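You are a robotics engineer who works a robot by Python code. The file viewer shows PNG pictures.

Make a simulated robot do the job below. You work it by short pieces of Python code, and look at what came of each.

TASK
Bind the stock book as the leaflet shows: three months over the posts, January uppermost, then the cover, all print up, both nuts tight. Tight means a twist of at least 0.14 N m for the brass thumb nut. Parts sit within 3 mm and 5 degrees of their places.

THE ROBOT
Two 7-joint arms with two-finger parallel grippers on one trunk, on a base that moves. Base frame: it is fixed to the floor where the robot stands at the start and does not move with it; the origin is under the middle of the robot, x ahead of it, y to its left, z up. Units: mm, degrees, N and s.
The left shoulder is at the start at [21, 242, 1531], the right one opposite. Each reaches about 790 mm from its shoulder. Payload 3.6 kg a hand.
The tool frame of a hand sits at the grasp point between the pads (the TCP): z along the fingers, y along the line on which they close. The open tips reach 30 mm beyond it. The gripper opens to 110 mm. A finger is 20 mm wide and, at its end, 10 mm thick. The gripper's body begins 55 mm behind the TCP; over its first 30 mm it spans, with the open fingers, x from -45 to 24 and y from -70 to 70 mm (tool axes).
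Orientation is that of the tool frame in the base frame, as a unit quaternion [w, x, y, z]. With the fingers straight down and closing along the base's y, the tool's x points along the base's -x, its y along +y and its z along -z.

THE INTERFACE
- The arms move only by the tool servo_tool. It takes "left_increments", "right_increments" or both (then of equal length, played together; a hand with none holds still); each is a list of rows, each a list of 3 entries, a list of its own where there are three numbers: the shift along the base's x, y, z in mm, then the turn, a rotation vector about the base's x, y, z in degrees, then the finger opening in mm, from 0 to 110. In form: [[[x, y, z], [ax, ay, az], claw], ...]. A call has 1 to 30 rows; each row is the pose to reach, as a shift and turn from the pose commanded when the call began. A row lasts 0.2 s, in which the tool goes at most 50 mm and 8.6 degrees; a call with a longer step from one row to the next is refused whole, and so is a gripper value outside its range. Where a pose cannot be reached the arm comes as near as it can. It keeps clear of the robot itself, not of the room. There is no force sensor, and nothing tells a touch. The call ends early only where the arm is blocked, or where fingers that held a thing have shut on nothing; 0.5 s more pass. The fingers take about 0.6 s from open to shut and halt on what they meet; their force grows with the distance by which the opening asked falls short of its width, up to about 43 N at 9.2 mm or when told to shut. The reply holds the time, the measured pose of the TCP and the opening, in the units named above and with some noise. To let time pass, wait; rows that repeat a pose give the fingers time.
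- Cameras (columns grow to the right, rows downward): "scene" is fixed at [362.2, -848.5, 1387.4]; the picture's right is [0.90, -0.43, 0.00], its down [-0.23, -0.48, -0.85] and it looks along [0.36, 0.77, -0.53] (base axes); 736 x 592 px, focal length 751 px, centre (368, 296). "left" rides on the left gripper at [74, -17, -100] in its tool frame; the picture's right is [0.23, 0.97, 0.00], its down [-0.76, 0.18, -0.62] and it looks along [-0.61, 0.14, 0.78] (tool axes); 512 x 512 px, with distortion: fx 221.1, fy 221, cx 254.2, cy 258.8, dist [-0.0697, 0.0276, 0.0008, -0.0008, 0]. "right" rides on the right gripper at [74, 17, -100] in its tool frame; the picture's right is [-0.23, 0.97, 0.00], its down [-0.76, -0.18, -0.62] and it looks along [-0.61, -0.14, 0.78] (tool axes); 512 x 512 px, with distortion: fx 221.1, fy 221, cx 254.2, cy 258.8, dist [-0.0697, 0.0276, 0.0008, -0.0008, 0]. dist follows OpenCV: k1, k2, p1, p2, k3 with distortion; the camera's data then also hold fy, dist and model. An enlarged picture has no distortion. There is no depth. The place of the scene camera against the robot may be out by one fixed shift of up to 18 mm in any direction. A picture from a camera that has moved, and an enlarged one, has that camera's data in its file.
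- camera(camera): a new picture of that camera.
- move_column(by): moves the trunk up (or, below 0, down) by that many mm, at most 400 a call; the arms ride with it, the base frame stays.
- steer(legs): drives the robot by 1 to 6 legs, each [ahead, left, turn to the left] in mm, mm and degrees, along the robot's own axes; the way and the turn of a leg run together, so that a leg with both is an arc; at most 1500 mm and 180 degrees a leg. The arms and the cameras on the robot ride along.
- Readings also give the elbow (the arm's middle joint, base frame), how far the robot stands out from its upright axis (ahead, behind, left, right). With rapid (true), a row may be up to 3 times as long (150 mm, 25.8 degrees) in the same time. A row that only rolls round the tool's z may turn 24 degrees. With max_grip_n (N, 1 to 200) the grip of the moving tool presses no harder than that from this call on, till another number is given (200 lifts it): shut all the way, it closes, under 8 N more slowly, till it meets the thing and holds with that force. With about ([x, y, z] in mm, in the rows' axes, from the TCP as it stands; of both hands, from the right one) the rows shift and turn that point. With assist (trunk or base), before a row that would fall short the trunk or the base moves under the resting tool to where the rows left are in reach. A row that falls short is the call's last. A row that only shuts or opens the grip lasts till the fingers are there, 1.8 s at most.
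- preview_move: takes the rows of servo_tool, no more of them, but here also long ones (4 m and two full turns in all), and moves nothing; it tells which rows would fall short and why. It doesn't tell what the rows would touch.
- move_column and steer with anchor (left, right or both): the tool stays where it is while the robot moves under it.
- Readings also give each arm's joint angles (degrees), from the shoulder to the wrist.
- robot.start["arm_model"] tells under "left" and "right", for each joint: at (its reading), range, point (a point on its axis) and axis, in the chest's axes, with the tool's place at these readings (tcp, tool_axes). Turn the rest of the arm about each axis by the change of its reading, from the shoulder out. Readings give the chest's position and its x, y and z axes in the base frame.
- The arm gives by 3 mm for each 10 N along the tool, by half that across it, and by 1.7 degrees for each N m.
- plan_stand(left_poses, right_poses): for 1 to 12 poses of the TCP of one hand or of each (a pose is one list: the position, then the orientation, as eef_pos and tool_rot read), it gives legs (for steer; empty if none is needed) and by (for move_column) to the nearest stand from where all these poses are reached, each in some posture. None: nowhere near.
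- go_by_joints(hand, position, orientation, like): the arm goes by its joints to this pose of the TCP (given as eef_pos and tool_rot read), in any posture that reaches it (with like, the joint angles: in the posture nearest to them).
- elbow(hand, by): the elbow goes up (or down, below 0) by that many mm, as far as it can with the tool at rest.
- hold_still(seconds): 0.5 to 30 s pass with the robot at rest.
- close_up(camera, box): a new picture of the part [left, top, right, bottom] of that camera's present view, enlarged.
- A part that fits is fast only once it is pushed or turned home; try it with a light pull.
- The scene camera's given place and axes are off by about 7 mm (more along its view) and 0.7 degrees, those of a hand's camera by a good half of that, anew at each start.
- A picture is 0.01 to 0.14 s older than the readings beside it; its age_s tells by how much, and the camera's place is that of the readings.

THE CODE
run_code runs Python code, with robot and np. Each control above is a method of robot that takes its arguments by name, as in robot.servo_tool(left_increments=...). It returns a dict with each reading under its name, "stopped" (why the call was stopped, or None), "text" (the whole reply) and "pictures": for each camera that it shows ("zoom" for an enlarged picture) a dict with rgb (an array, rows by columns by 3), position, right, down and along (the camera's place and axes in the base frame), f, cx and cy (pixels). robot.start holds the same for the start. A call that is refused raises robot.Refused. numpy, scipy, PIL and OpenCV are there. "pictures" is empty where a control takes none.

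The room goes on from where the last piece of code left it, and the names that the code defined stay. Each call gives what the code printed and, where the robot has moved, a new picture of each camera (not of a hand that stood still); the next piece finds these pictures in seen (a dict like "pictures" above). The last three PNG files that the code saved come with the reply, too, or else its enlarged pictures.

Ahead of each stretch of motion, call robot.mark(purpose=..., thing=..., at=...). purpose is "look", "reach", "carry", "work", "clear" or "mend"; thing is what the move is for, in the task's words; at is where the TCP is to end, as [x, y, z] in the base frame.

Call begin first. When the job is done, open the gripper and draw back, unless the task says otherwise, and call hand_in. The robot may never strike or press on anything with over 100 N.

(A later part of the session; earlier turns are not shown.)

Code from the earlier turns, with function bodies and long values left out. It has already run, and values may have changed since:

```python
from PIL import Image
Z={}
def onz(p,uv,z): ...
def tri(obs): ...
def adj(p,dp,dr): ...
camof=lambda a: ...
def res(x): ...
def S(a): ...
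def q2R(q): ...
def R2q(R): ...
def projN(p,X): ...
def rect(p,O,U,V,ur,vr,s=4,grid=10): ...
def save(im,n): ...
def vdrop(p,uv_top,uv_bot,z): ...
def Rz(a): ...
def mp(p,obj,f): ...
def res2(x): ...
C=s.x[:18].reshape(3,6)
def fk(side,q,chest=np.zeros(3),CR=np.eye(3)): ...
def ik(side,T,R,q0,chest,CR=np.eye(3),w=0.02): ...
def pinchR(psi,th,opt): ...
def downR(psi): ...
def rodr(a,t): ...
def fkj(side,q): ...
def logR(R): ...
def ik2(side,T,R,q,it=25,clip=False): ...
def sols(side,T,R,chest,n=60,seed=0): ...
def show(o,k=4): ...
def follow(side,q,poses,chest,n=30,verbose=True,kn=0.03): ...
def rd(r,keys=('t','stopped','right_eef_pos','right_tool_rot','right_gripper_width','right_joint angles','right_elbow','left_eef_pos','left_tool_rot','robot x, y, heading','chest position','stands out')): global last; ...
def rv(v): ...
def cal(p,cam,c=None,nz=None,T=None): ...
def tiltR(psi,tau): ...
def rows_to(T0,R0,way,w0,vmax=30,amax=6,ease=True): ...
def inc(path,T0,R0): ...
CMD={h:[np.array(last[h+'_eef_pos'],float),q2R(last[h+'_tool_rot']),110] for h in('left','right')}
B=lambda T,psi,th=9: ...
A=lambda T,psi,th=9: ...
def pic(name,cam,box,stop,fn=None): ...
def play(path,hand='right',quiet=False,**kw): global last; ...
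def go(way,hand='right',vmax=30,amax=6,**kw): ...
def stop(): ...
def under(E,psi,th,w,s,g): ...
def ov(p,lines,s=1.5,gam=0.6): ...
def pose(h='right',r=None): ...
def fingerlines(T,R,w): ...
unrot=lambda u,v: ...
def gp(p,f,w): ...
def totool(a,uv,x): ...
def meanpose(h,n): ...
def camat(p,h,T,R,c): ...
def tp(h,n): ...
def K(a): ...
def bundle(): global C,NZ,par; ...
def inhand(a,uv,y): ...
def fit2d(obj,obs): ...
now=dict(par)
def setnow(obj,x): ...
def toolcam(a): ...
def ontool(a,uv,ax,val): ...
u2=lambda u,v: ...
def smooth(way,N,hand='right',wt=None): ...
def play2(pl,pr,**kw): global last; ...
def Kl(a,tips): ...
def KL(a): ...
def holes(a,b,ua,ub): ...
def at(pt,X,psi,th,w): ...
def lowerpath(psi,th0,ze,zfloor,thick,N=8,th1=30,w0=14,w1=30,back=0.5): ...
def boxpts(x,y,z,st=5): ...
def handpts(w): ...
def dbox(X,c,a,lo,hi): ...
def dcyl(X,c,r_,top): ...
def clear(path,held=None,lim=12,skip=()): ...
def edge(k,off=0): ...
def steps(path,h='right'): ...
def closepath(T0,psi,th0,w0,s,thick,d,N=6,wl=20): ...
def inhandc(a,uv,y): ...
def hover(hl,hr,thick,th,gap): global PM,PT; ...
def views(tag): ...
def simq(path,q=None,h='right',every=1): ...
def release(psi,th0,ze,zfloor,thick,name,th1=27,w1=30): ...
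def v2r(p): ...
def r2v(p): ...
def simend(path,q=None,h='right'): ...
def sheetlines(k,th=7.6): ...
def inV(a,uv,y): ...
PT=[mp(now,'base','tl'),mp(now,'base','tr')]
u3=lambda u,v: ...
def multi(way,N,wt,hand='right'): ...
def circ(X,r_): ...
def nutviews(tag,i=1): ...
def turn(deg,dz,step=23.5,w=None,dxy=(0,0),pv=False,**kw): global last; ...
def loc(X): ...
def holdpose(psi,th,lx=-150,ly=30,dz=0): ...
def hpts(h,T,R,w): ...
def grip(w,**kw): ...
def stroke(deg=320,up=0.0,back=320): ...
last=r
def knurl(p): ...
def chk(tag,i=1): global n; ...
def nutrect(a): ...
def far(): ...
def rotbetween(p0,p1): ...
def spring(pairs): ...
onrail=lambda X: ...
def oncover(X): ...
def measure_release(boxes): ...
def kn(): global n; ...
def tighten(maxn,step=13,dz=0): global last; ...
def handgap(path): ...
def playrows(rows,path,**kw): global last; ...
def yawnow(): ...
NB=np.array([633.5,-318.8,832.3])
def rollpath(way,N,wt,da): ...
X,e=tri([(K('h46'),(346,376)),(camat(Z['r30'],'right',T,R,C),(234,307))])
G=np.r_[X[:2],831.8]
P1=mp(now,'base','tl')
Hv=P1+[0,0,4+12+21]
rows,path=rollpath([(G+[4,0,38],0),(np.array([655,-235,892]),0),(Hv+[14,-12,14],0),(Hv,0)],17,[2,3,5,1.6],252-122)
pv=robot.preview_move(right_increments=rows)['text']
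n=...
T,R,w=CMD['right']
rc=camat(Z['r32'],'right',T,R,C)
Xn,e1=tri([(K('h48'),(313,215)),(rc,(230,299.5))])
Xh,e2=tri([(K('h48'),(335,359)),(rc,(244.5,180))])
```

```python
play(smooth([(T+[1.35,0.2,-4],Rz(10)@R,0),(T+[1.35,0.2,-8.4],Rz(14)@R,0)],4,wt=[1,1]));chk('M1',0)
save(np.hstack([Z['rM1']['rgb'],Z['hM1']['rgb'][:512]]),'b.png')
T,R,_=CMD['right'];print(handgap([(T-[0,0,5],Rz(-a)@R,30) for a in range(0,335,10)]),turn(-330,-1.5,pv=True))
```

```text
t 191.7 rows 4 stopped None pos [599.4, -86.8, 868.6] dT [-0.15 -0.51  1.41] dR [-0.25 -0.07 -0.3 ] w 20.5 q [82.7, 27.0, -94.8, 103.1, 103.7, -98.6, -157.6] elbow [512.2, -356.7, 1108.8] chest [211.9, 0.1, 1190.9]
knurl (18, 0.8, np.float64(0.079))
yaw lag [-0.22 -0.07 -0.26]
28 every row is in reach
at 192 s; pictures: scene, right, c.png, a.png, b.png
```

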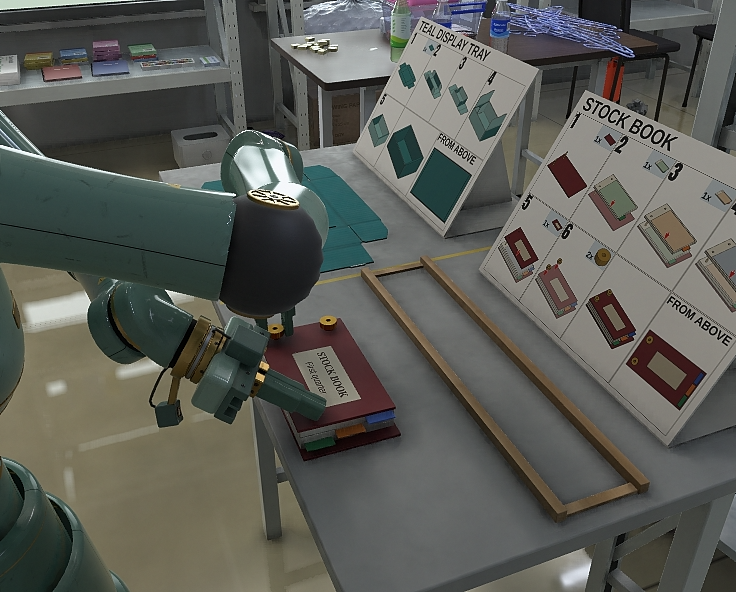

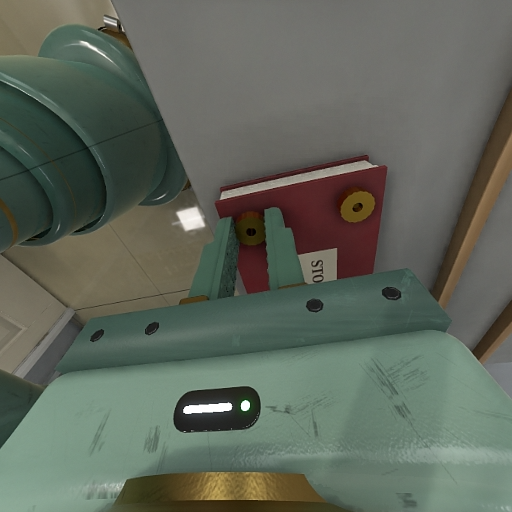

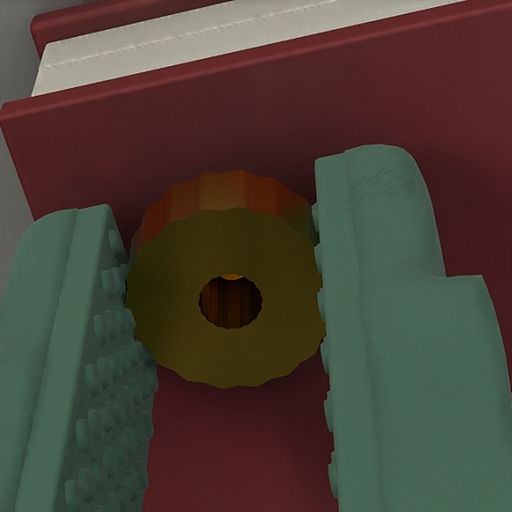

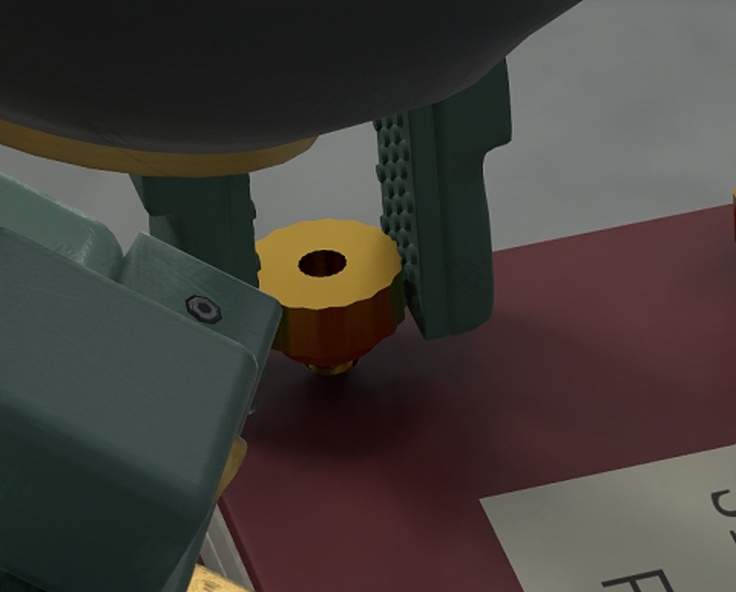

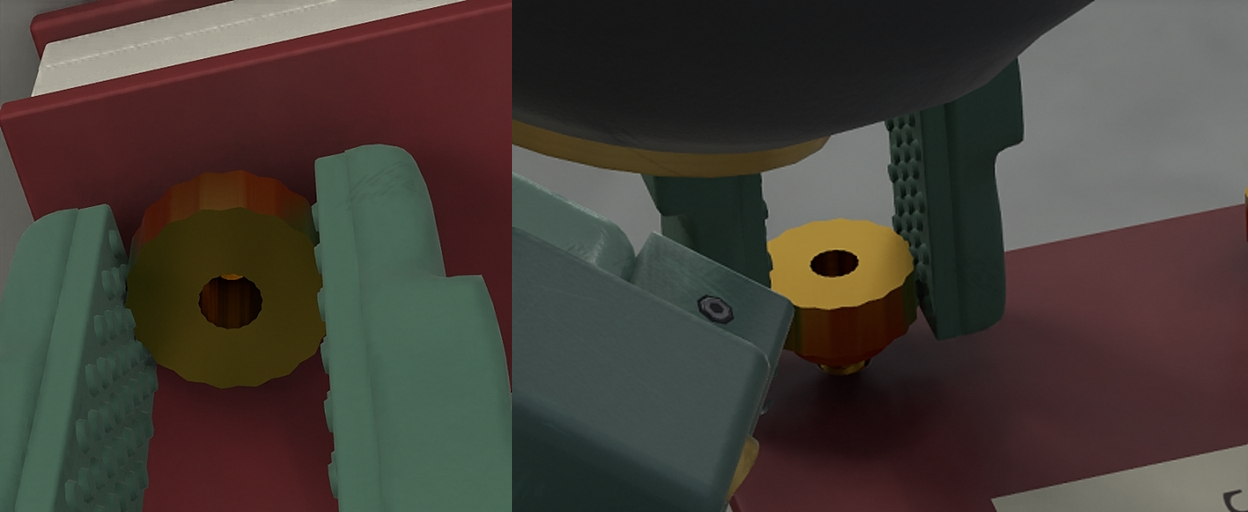

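```python
print(CMD['right'][0],CMD['right'][2],CMD['left'][0],CMD['left'][2])
print(last['text'][:2500])
chk('n2_00',0)
```

```text
[599.55 -86.29 867.19] 0.0 [ 572.56 -235.26  851.98] 0.0
t: 191.7
left_eef_pos: [573.4, -236.0, 855.3]
left_tool_rot: [0.487, 0.226, 0.834, -0.131]
left_gripper_width: 0.1
left_joint angles: [41.3, -14.6, -83.4, 78.5, -0.6, -75.9, 87.4]
left_elbow: [392.7, 134.6, 944.7]
right_eef_pos: [599.4, -86.8, 868.6]
right_tool_rot: [0.002, 0.733, 0.68, -0.001]
right_gripper_width: 20.5
right_joint angles: [82.7, 27.0, -94.8, 103.1, 103.7, -98.6, -157.6]
right_elbow: [512.2, -356.7, 1108.8]
right joints allow a turn about the tool's z of: [350.0, -10.0]
trunk travel left (down, up): [-304.0, 459.0]
robot x, y, heading: [160.8, -2.5, 0.2]
stands out: [496.0, 301.0, 307.0, 417.0]
chest position: [211.9, 0.1, 1190.9]
chest axes: [[0.9896, 0.0, -0.1439], [0.0, 1.0, 0.0], [0.1439, 0.0, 0.9896]]
knurl (18, 0.9, np.float64(0.077))
yaw lag [-0.22 -0.07 -0.26]
at 192 s; pictures: c.png, a.png
```

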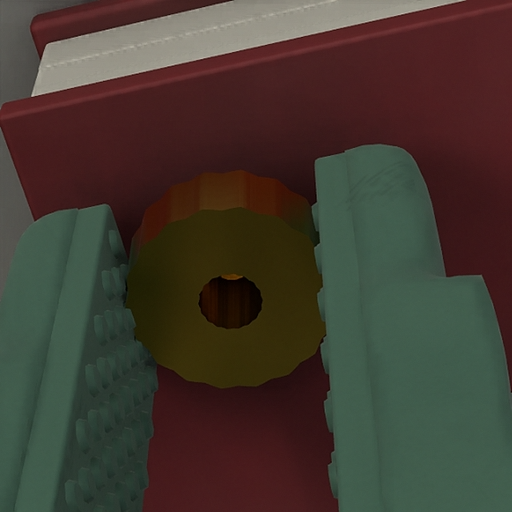

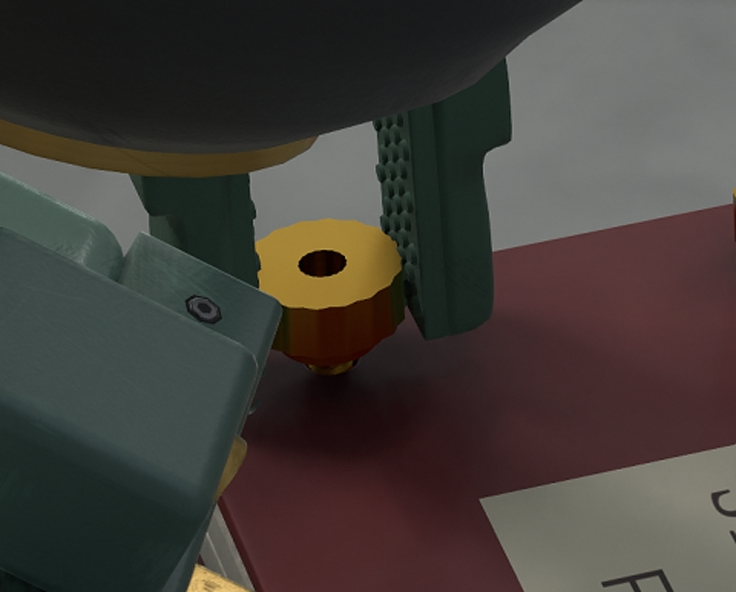

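```python
robot.mark(purpose='work',thing='second brass thumb nut',at=[599.6,-86.3,864.0])
turn(-330,-1.5)
chk('n2_01',0)
```

```text
t 195.1 stopped None [599.3, -86.1, 866.0] dT [-0.25  0.19  0.31] dR [-0.19  0.12 -0.17] w 20.4 [105.8, 19.3, -124.1, 102.8, 109.0, -68.0, 164.0]
knurl (18, 0.1, np.float64(0.075))
yaw lag [-0.17  0.09 -0.13]
at 195 s; pictures: scene, right, c.png, a.png
```

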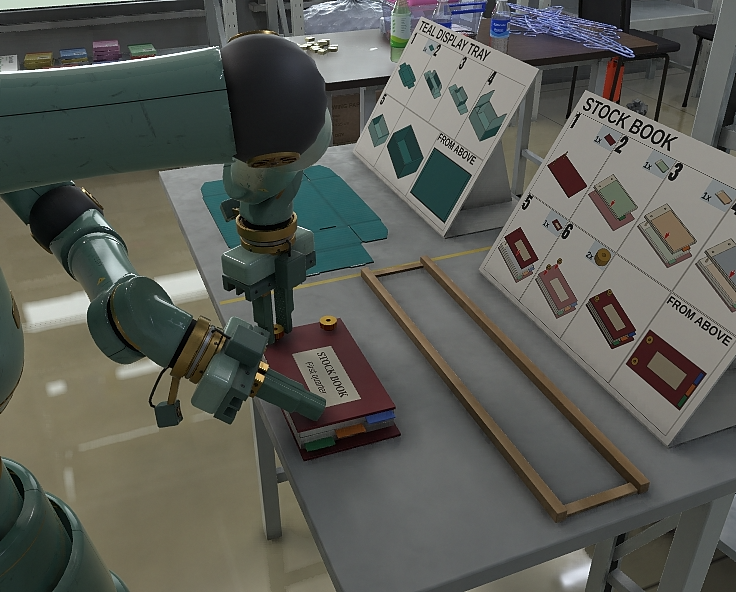

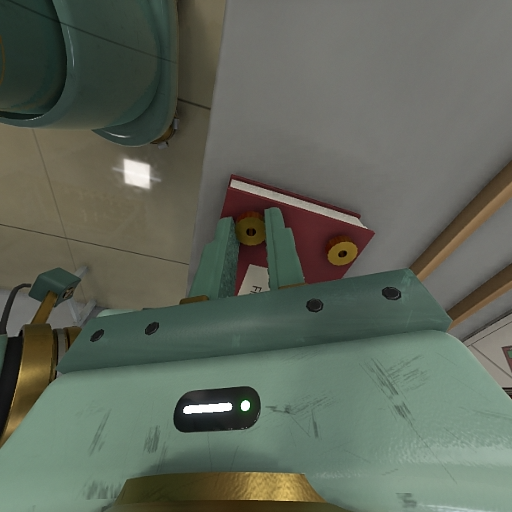

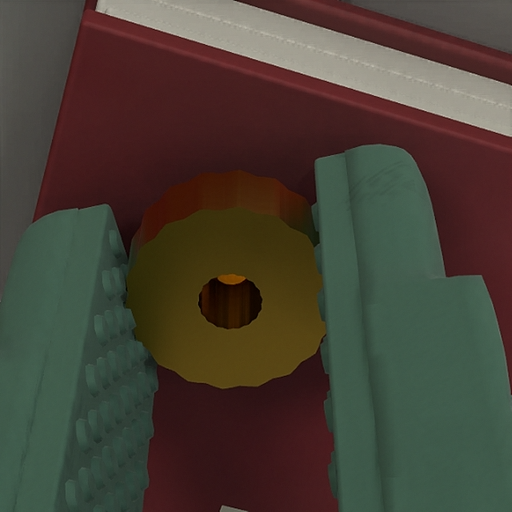

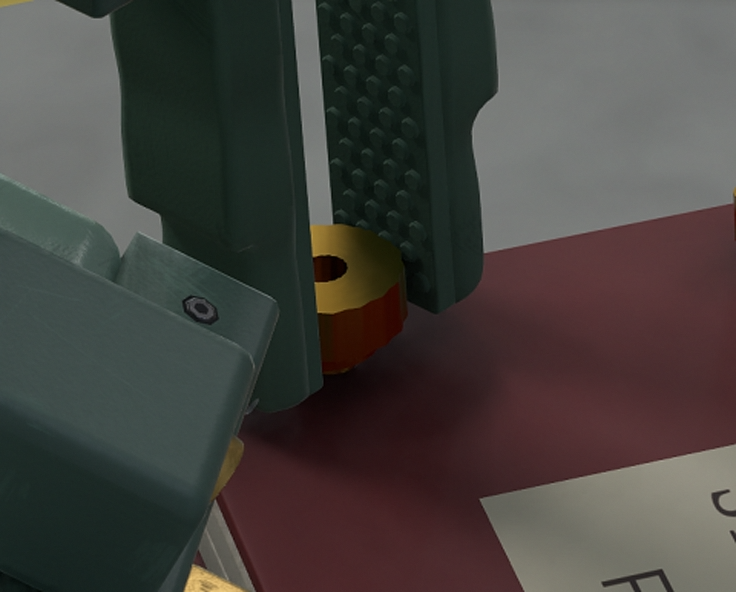

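```python
stroke(deg=330,up=0.9,back=330)
chk('n2_02',0)
```

```text
t 199.3 stopped None [598.2, -86.9, 867.1] dT [-1.35 -0.61  0.51] dR [-0.24  0.09  0.19] w 29.6 [82.1, 26.9, -94.2, 103.0, 103.5, -99.2, -158.0]
w 20.7
t 203.6 stopped None [599.0, -86.9, 866.5] dT [-0.55 -0.61  0.83] dR [ 0.1  -0.06 -0.27] w 20.6 [105.2, 19.7, -123.7, 102.9, 108.4, -68.1, 164.3]
knurl (17, 8.9, np.float64(0.066))
yaw lag [ 0.13 -0.04 -0.25]
at 204 s; pictures: scene, c.png, a.png
```

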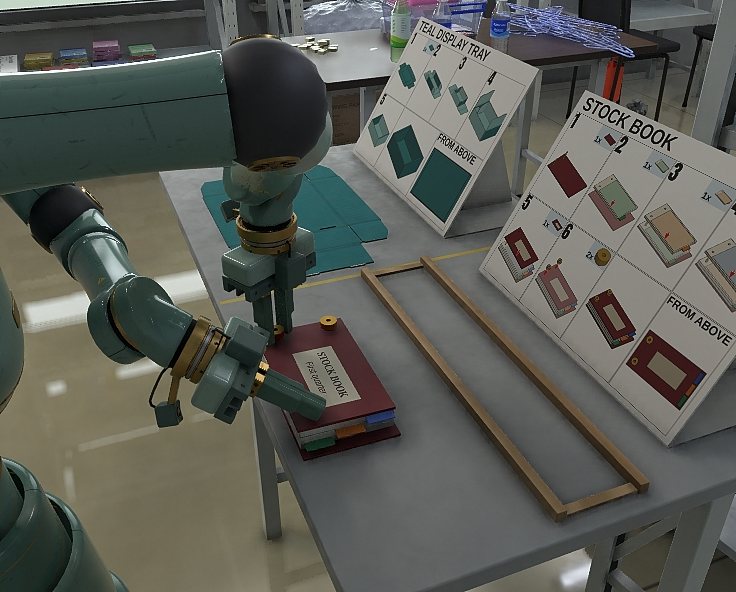

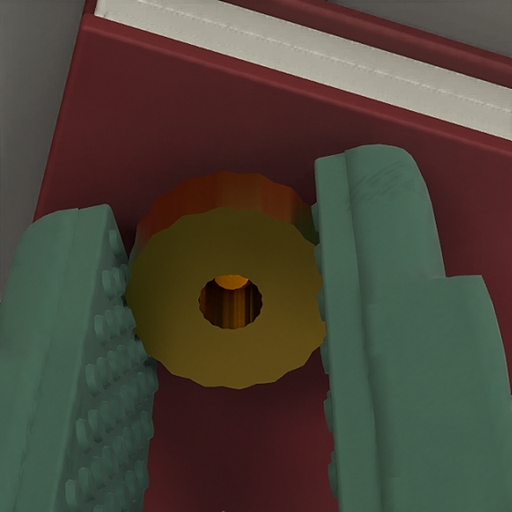

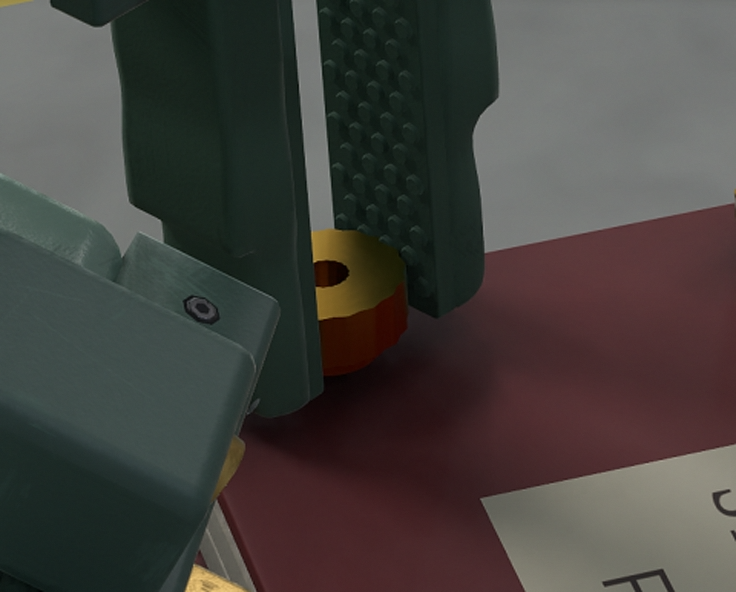

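```python
stroke(deg=330,up=0.3,back=330)
chk('n2_03',0)
```

```text
t 207.6 stopped None [599.5, -85.8, 865.7] dT [-0.05  0.49 -0.27] dR [-0.07  0.25  0.44] w 29.7 [82.3, 26.9, -94.8, 102.7, 103.5, -98.2, -158.8]
w 20.7
t 211.9 stopped None [599.0, -86.3, 865.2] dT [-0.55 -0.01  0.15] dR [ 0.    0.   -0.01] w 20.6 [105.2, 19.5, -123.6, 102.9, 108.4, -68.3, 164.3]
knurl (18, -0.3, np.float64(0.072))
yaw lag [-0.   -0.04  0.03]
at 212 s; pictures: scene, c.png, a.png
```

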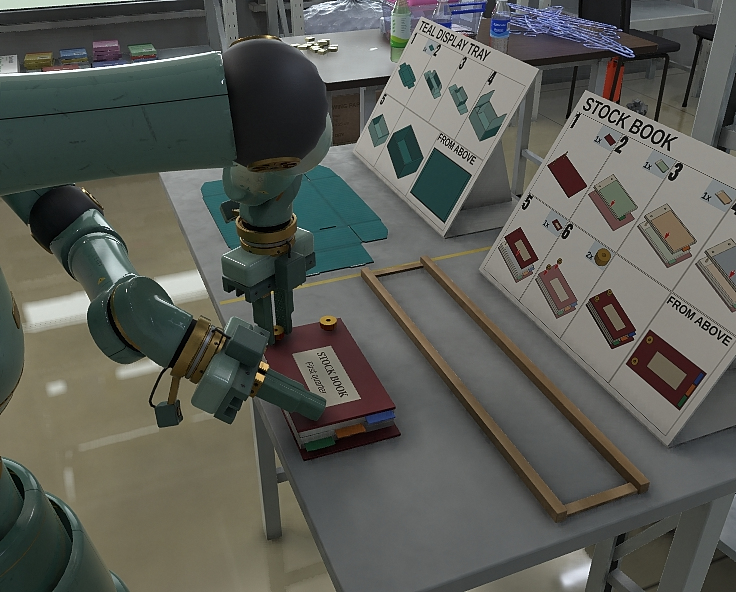

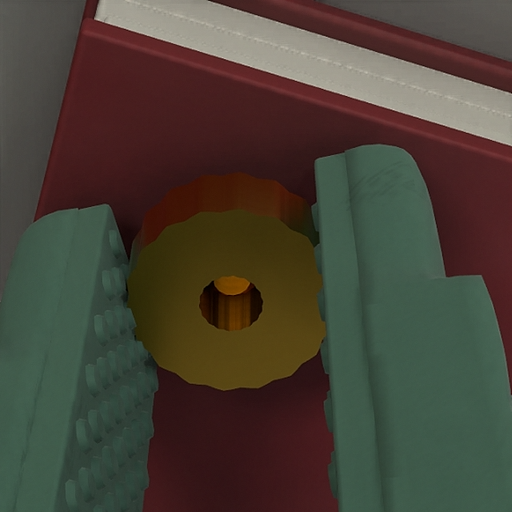

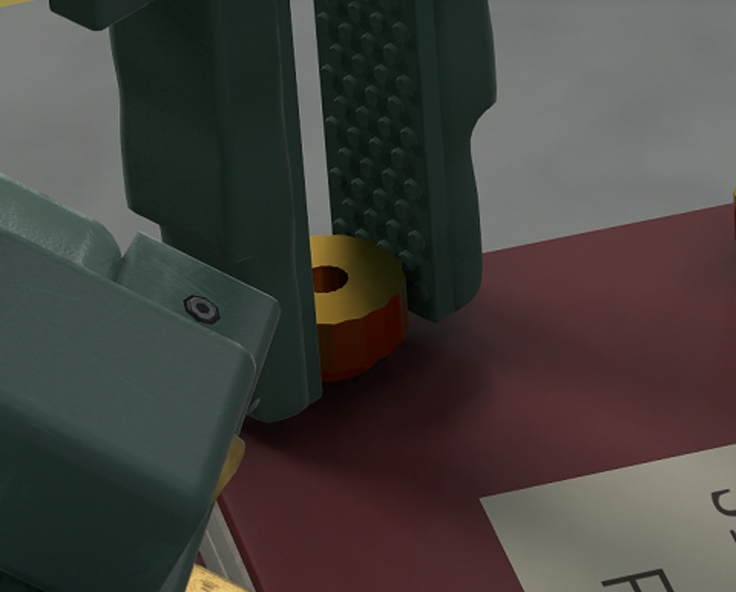

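```python
stroke(deg=330,up=0.3,back=330)
chk('n2_04',0);print(CMD['right'][0])
```

```text
t 216.0 stopped None [599.4, -86.6, 865.3] dT [-0.15 -0.31 -0.05] dR [0.01 0.16 0.35] w 29.8 [81.9, 27.0, -94.0, 102.8, 103.4, -98.9, -158.5]
w 20.6
t 220.8 stopped None [600.3, -86.5, 864.7] dT [ 0.75 -0.21  0.26] dR [ 0.    0.   -0.27] w 20.6 [105.5, 19.3, -124.3, 102.8, 108.3, -67.4, 164.2]
knurl (17, 8.0, np.float64(0.072))
yaw lag [ 0.06 -0.02 -0.28]
[599.55 -86.29 864.44]
at 221 s; pictures: scene, c.png, a.png
```

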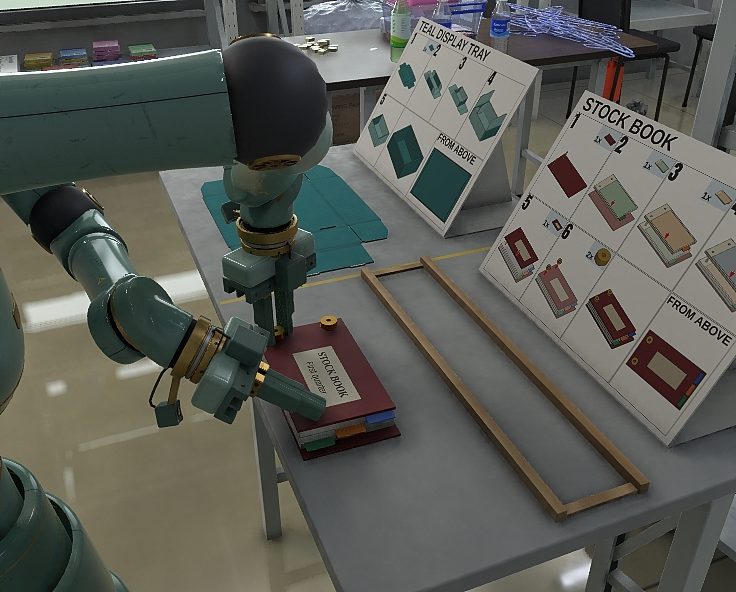

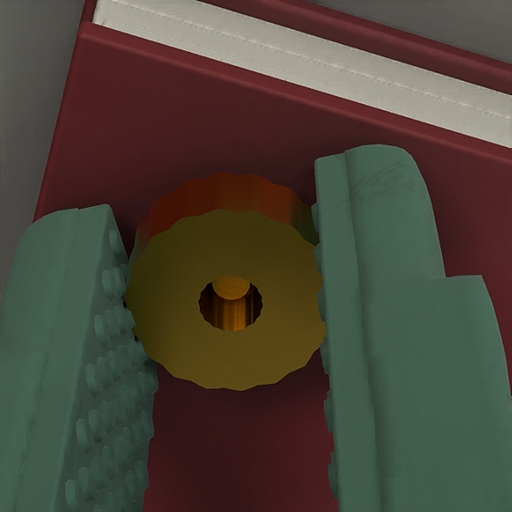

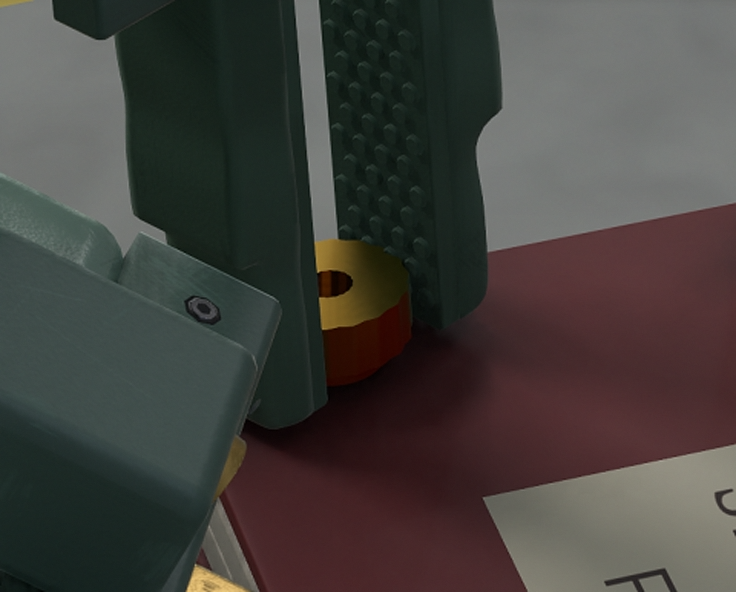

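```python
grip(30);turn(330,0.2)
grip(0);print('w',last['right_gripper_width']);print('phase before',kn())
turn(-200,-0.55)
chk('n2_05',0);print(CMD['right'][0])
```

```text
t 225.2 stopped None [599.8, -86.3, 865.7] dT [ 0.25 -0.01  1.06] dR [-0.16  0.01  0.19] w 29.7 [81.8, 26.8, -94.2, 102.5, 103.3, -98.7, -158.5]
w 20.9
phase before (18, -0.1, np.float64(0.069))
t 228.1 stopped None [599.8, -85.5, 864.6] dT [0.25 0.79 0.51] dR [ 0.12 -0.19  0.08] w 20.2 [94.9, 24.4, -110.7, 102.9, 104.8, -81.7, 38.0]
knurl (18, -0.4, np.float64(0.065))
yaw lag [ 0.17 -0.16  0.03]
[599.55 -86.29 864.09]
at 228 s; pictures: scene, right, c.png, a.png
```

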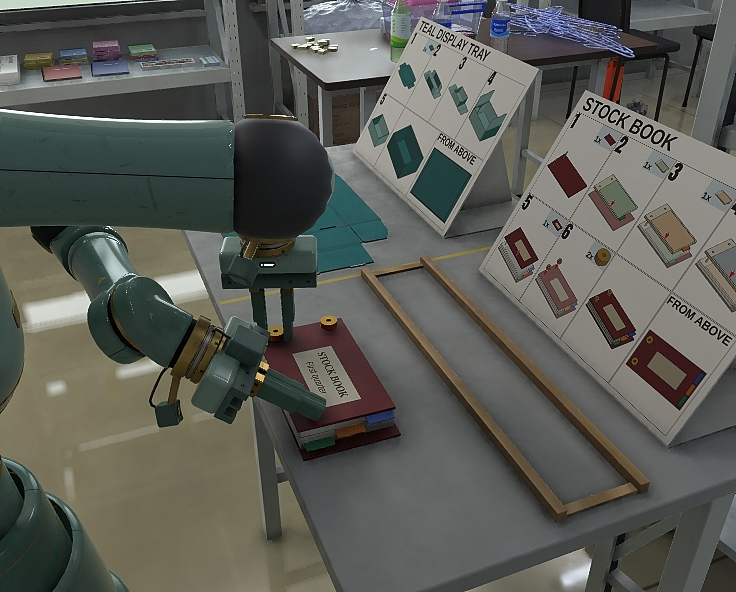

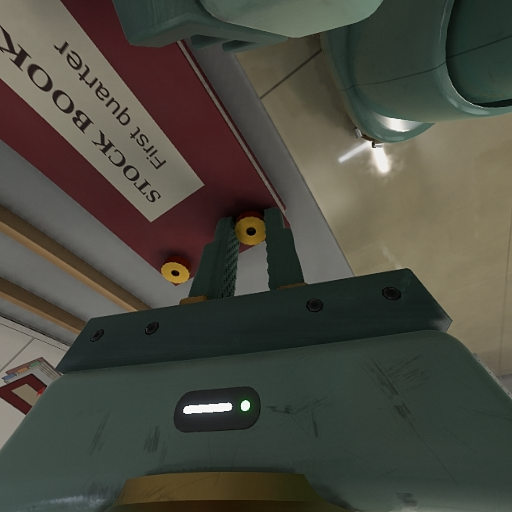

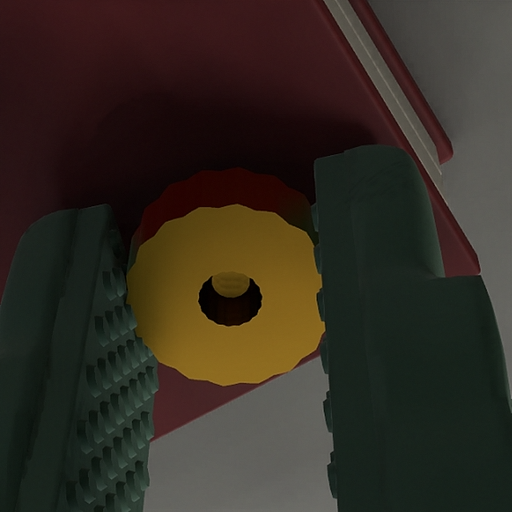

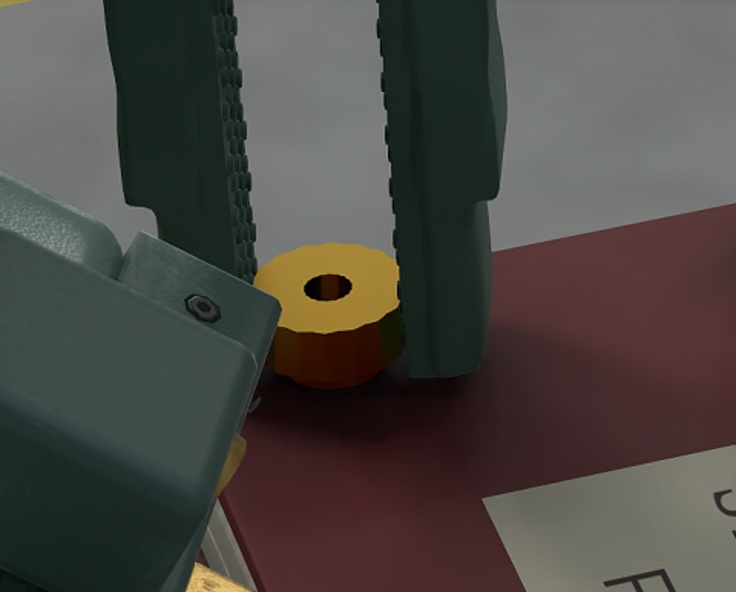

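```python
tighten(9,13,-0.03)
chk('n2_06',0);print(CMD['right'][0])
```

```text
0 slip 0.2 nut 12.8 lag -0.06 w 20.2 q7 50.9 None
1 slip 0.2 nut 25.6 lag -0.09 w 20.2 q7 63.6 None
2 slip 0.2 nut 38.4 lag -0.13 w 20.2 q7 76.3 None
3 slip 0.0 nut 51.4 lag 0.11 w 20.2 q7 88.8 None
4 slip 0.2 nut 64.2 lag 0.03 w 20.2 q7 101.6 None
5 slip 0.5 nut 76.7 lag 0.07 w 20.2 q7 114.4 None
6 slip 0.7 nut 89.0 lag 0.32 w 20.2 q7 125.9 None
7 slip -0.1 nut 102.1 lag 0.17 w 20.2 q7 138.5 None
8 slip 0.1 nut 115.0 lag 0.37 w 20.2 q7 150.8 None
knurl (18, -2.5, np.float64(0.058))
yaw lag [0.17 0.24 0.37]
[599.55 -86.29 863.82]
at 235 s; pictures: scene, right, c.png, a.png
```

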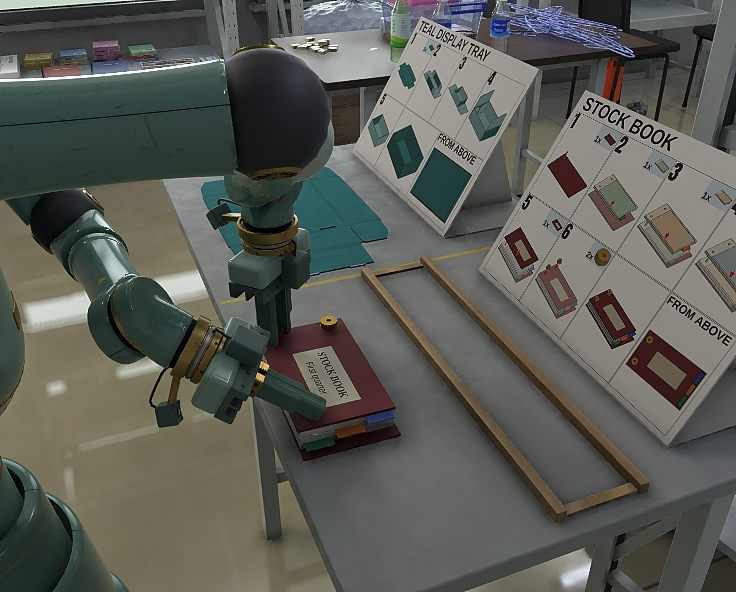

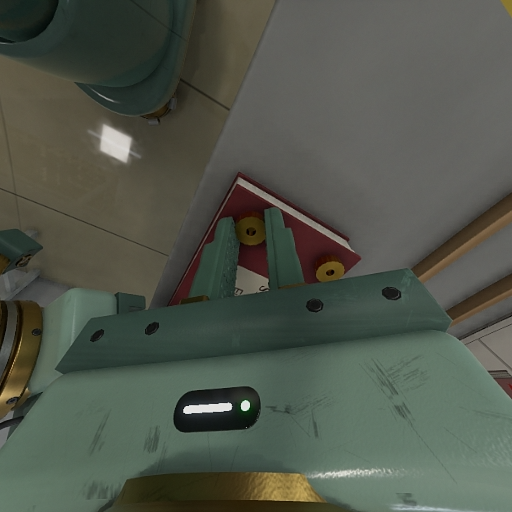

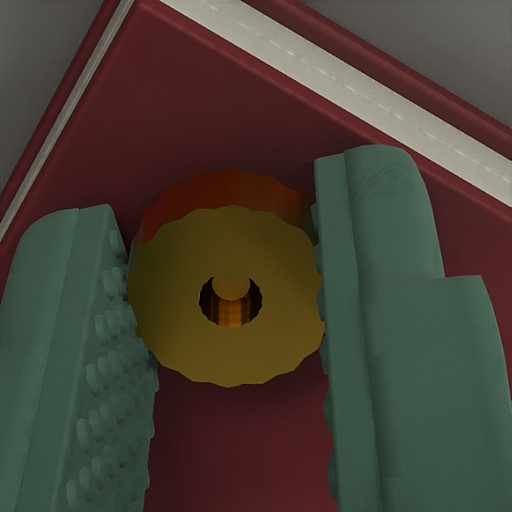

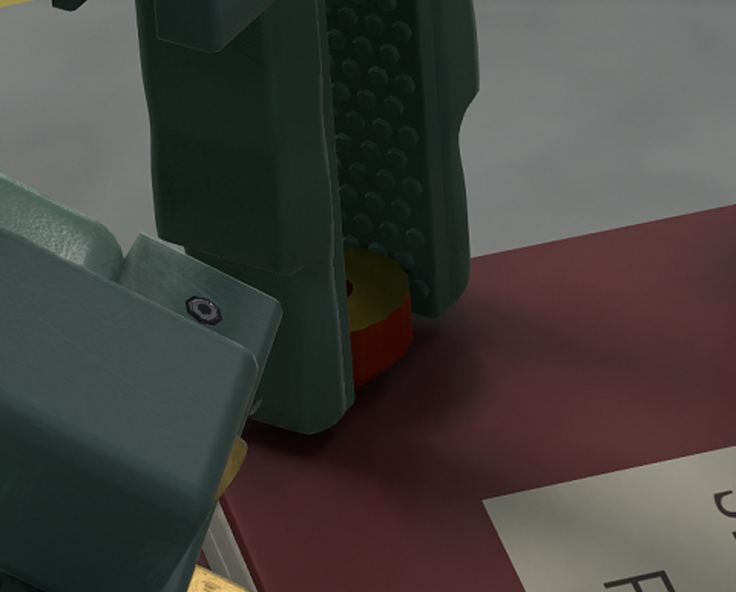

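```python
tighten(1,13,0)
chk('n2_07',0);print(CMD['right'][0]);print(last['text'][-700:])
```

```text
0 slip 1.0 nut 12.0 lag 0.28 w 20.2 q7 163.5 None
knurl (16, -3.6, np.float64(0.053))
yaw lag [0.22 0.03 0.28]
[599.55 -86.29 863.82]
6.0, 855.1]
left_tool_rot: [0.487, 0.224, 0.834, -0.131]
left_gripper_width: 0.1
left_joint angles: [41.3, -14.6, -83.3, 78.7, -0.5, -76.1, 87.3]
left_elbow: [394.4, 135.5, 943.1]
right_eef_pos: [599.8, -86.5, 863.7]
right_tool_rot: [-0.001, 0.528, 0.849, 0.001]
right_gripper_width: 20.2
right_joint angles: [105.4, 19.6, -123.9, 102.9, 108.5, -67.7, 163.5]
right_elbow: [534.4, -323.1, 1207.4]
right joints allow a turn about the tool's z of: [20.0, -340.0]
trunk travel left (down, up): [-304.0, 459.0]
robot x, y, heading: [160.8, -2.5, 0.2]
stands out: [500.0, 301.0, 307.0, 393.0]
chest position: [213.7, 0.6, 1190.0]
chest axes: [[0.9894, 0.0, -0.1452], [0.0, 1.0, 0.0], [0.1452, 0.0, 0.9894]]
at 236 s; pictures: scene, right, c.png, a.png
```

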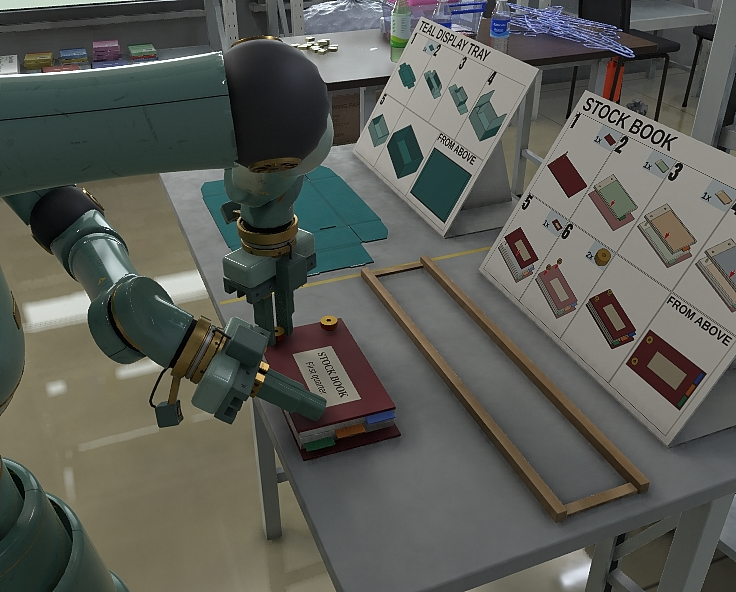

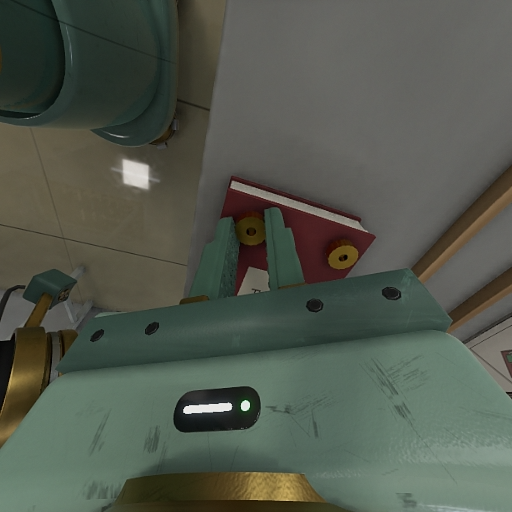

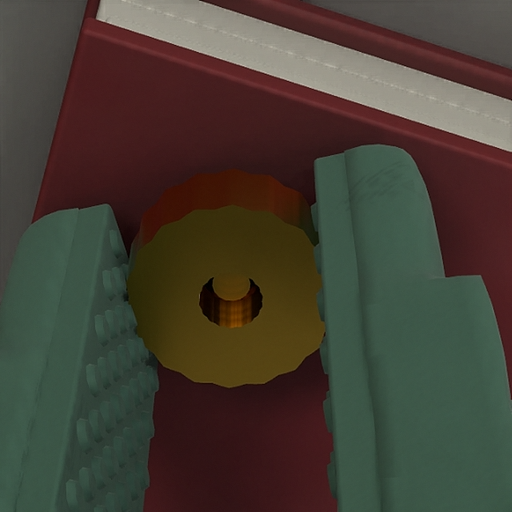

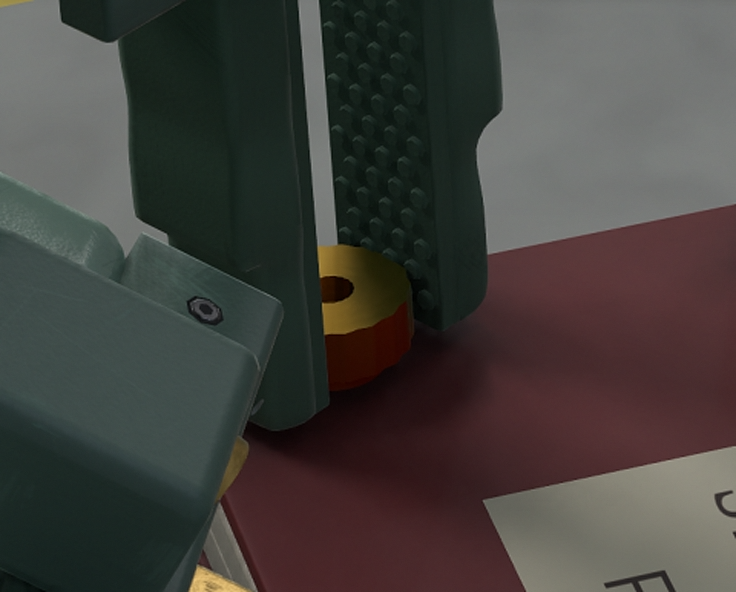

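```python
grip(30);turn(90,0.1)
grip(0);print('w',last['right_gripper_width'])
tighten(6,13,0)
chk('n2_08',0);print(CMD['right'][0])
```

```text
t 237.9 stopped None [599.2, -86.8, 865.0] dT [-0.35 -0.51  1.08] dR [-0.05  0.22  0.24] w 30.5 [98.0, 23.3, -114.2, 102.7, 106.4, -78.4, 76.6]
w 20.5
0 slip 0.7 nut 12.3 lag 0.59 w 20.5 q7 89.0 None
1 slip 0.1 nut 25.2 lag 0.36 w 20.5 q7 101.9 None
2 slip 0.5 nut 37.7 lag 0.51 w 20.5 q7 114.8 None
3 slip 0.3 nut 50.4 lag 0.18 w 20.5 q7 127.7 None
4 slip -0.1 nut 63.5 lag 0.61 w 20.5 q7 139.8 None
5 slip 0.2 nut 76.3 lag 0.6 w 20.6 q7 152.5 None
knurl (17, 2.5, np.float64(0.063))
yaw lag [-0.09 -0.13  0.6 ]
[599.55 -86.29 863.92]
at 244 s; pictures: scene, right, c.png, a.png
```

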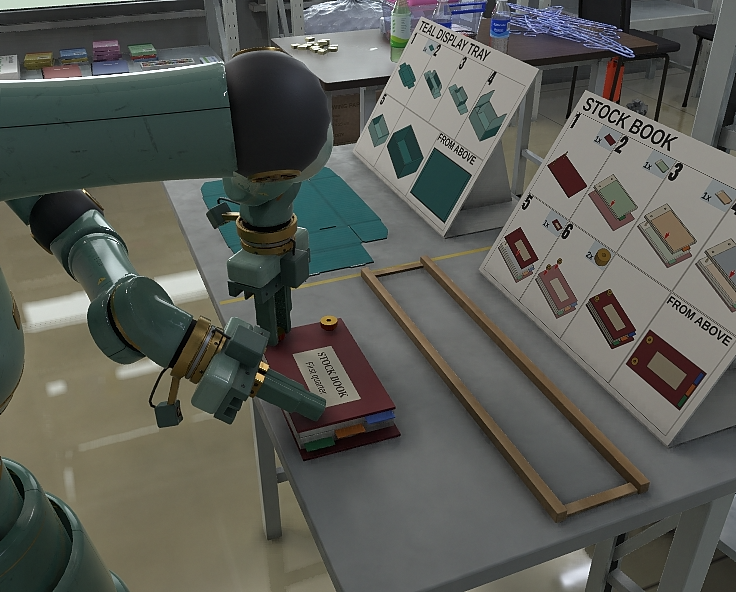

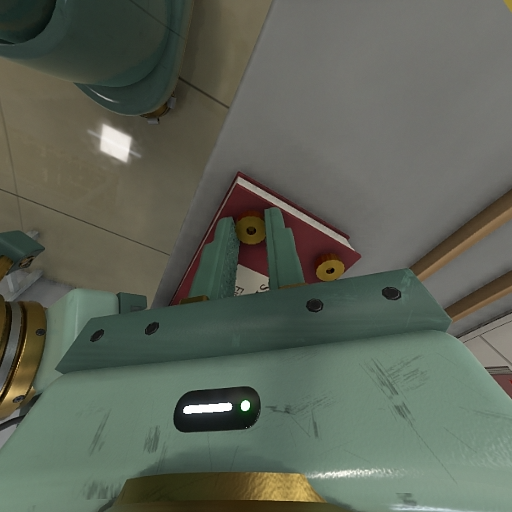

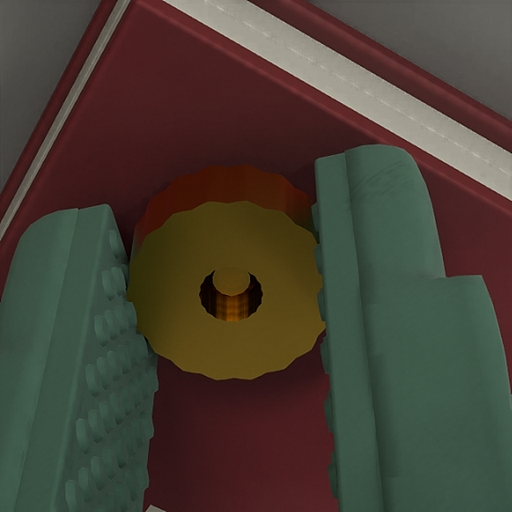

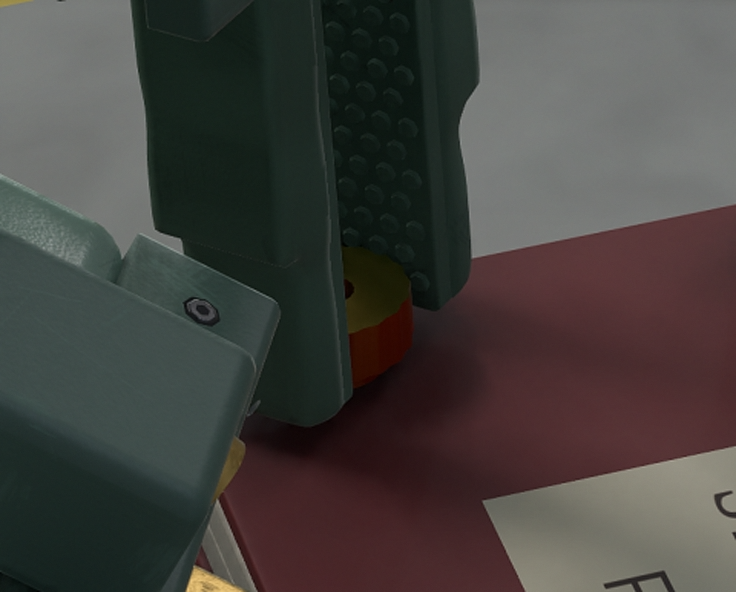

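```python
n=stop();pic('hF1','scene',[290,285,370,349],n)
a,b=Z['hN19'],Z['hF1'];print(a['cx'],a['cy'],a['f'],b['cx'],b['cy'],b['f'])
for k in ('h45','h46','h47','h48'):print(k,Z[k]['cx'],Z[k]['cy'],Z[k]['f'])
Image.fromarray(np.hstack([a['rgb'],b['rgb']])).save('a.png')
cr=lambda k:np.array(Image.fromarray(Z[k]['rgb'][230:360,165:295]).resize((520,520),Image.LANCZOS))
Image.fromarray(np.hstack([cr('rk63'),cr('rn2_07'),cr('rn2_08')])).save('c.png')
Image.fromarray(np.hstack([Z['h45']['rgb'],Z['h46']['rgb']])).save('b.png')
```

```text
717.6 102.8 6911.6 717.6 102.8 6911.6
h45 529.9 -287.9 3686.2
h46 262.1 -648.1 4681.6
h47 754.4 38.4 4607.7
h48 1177.6 -35.2 6911.6
at 244 s; pictures: a.png, c.png, b.png
```

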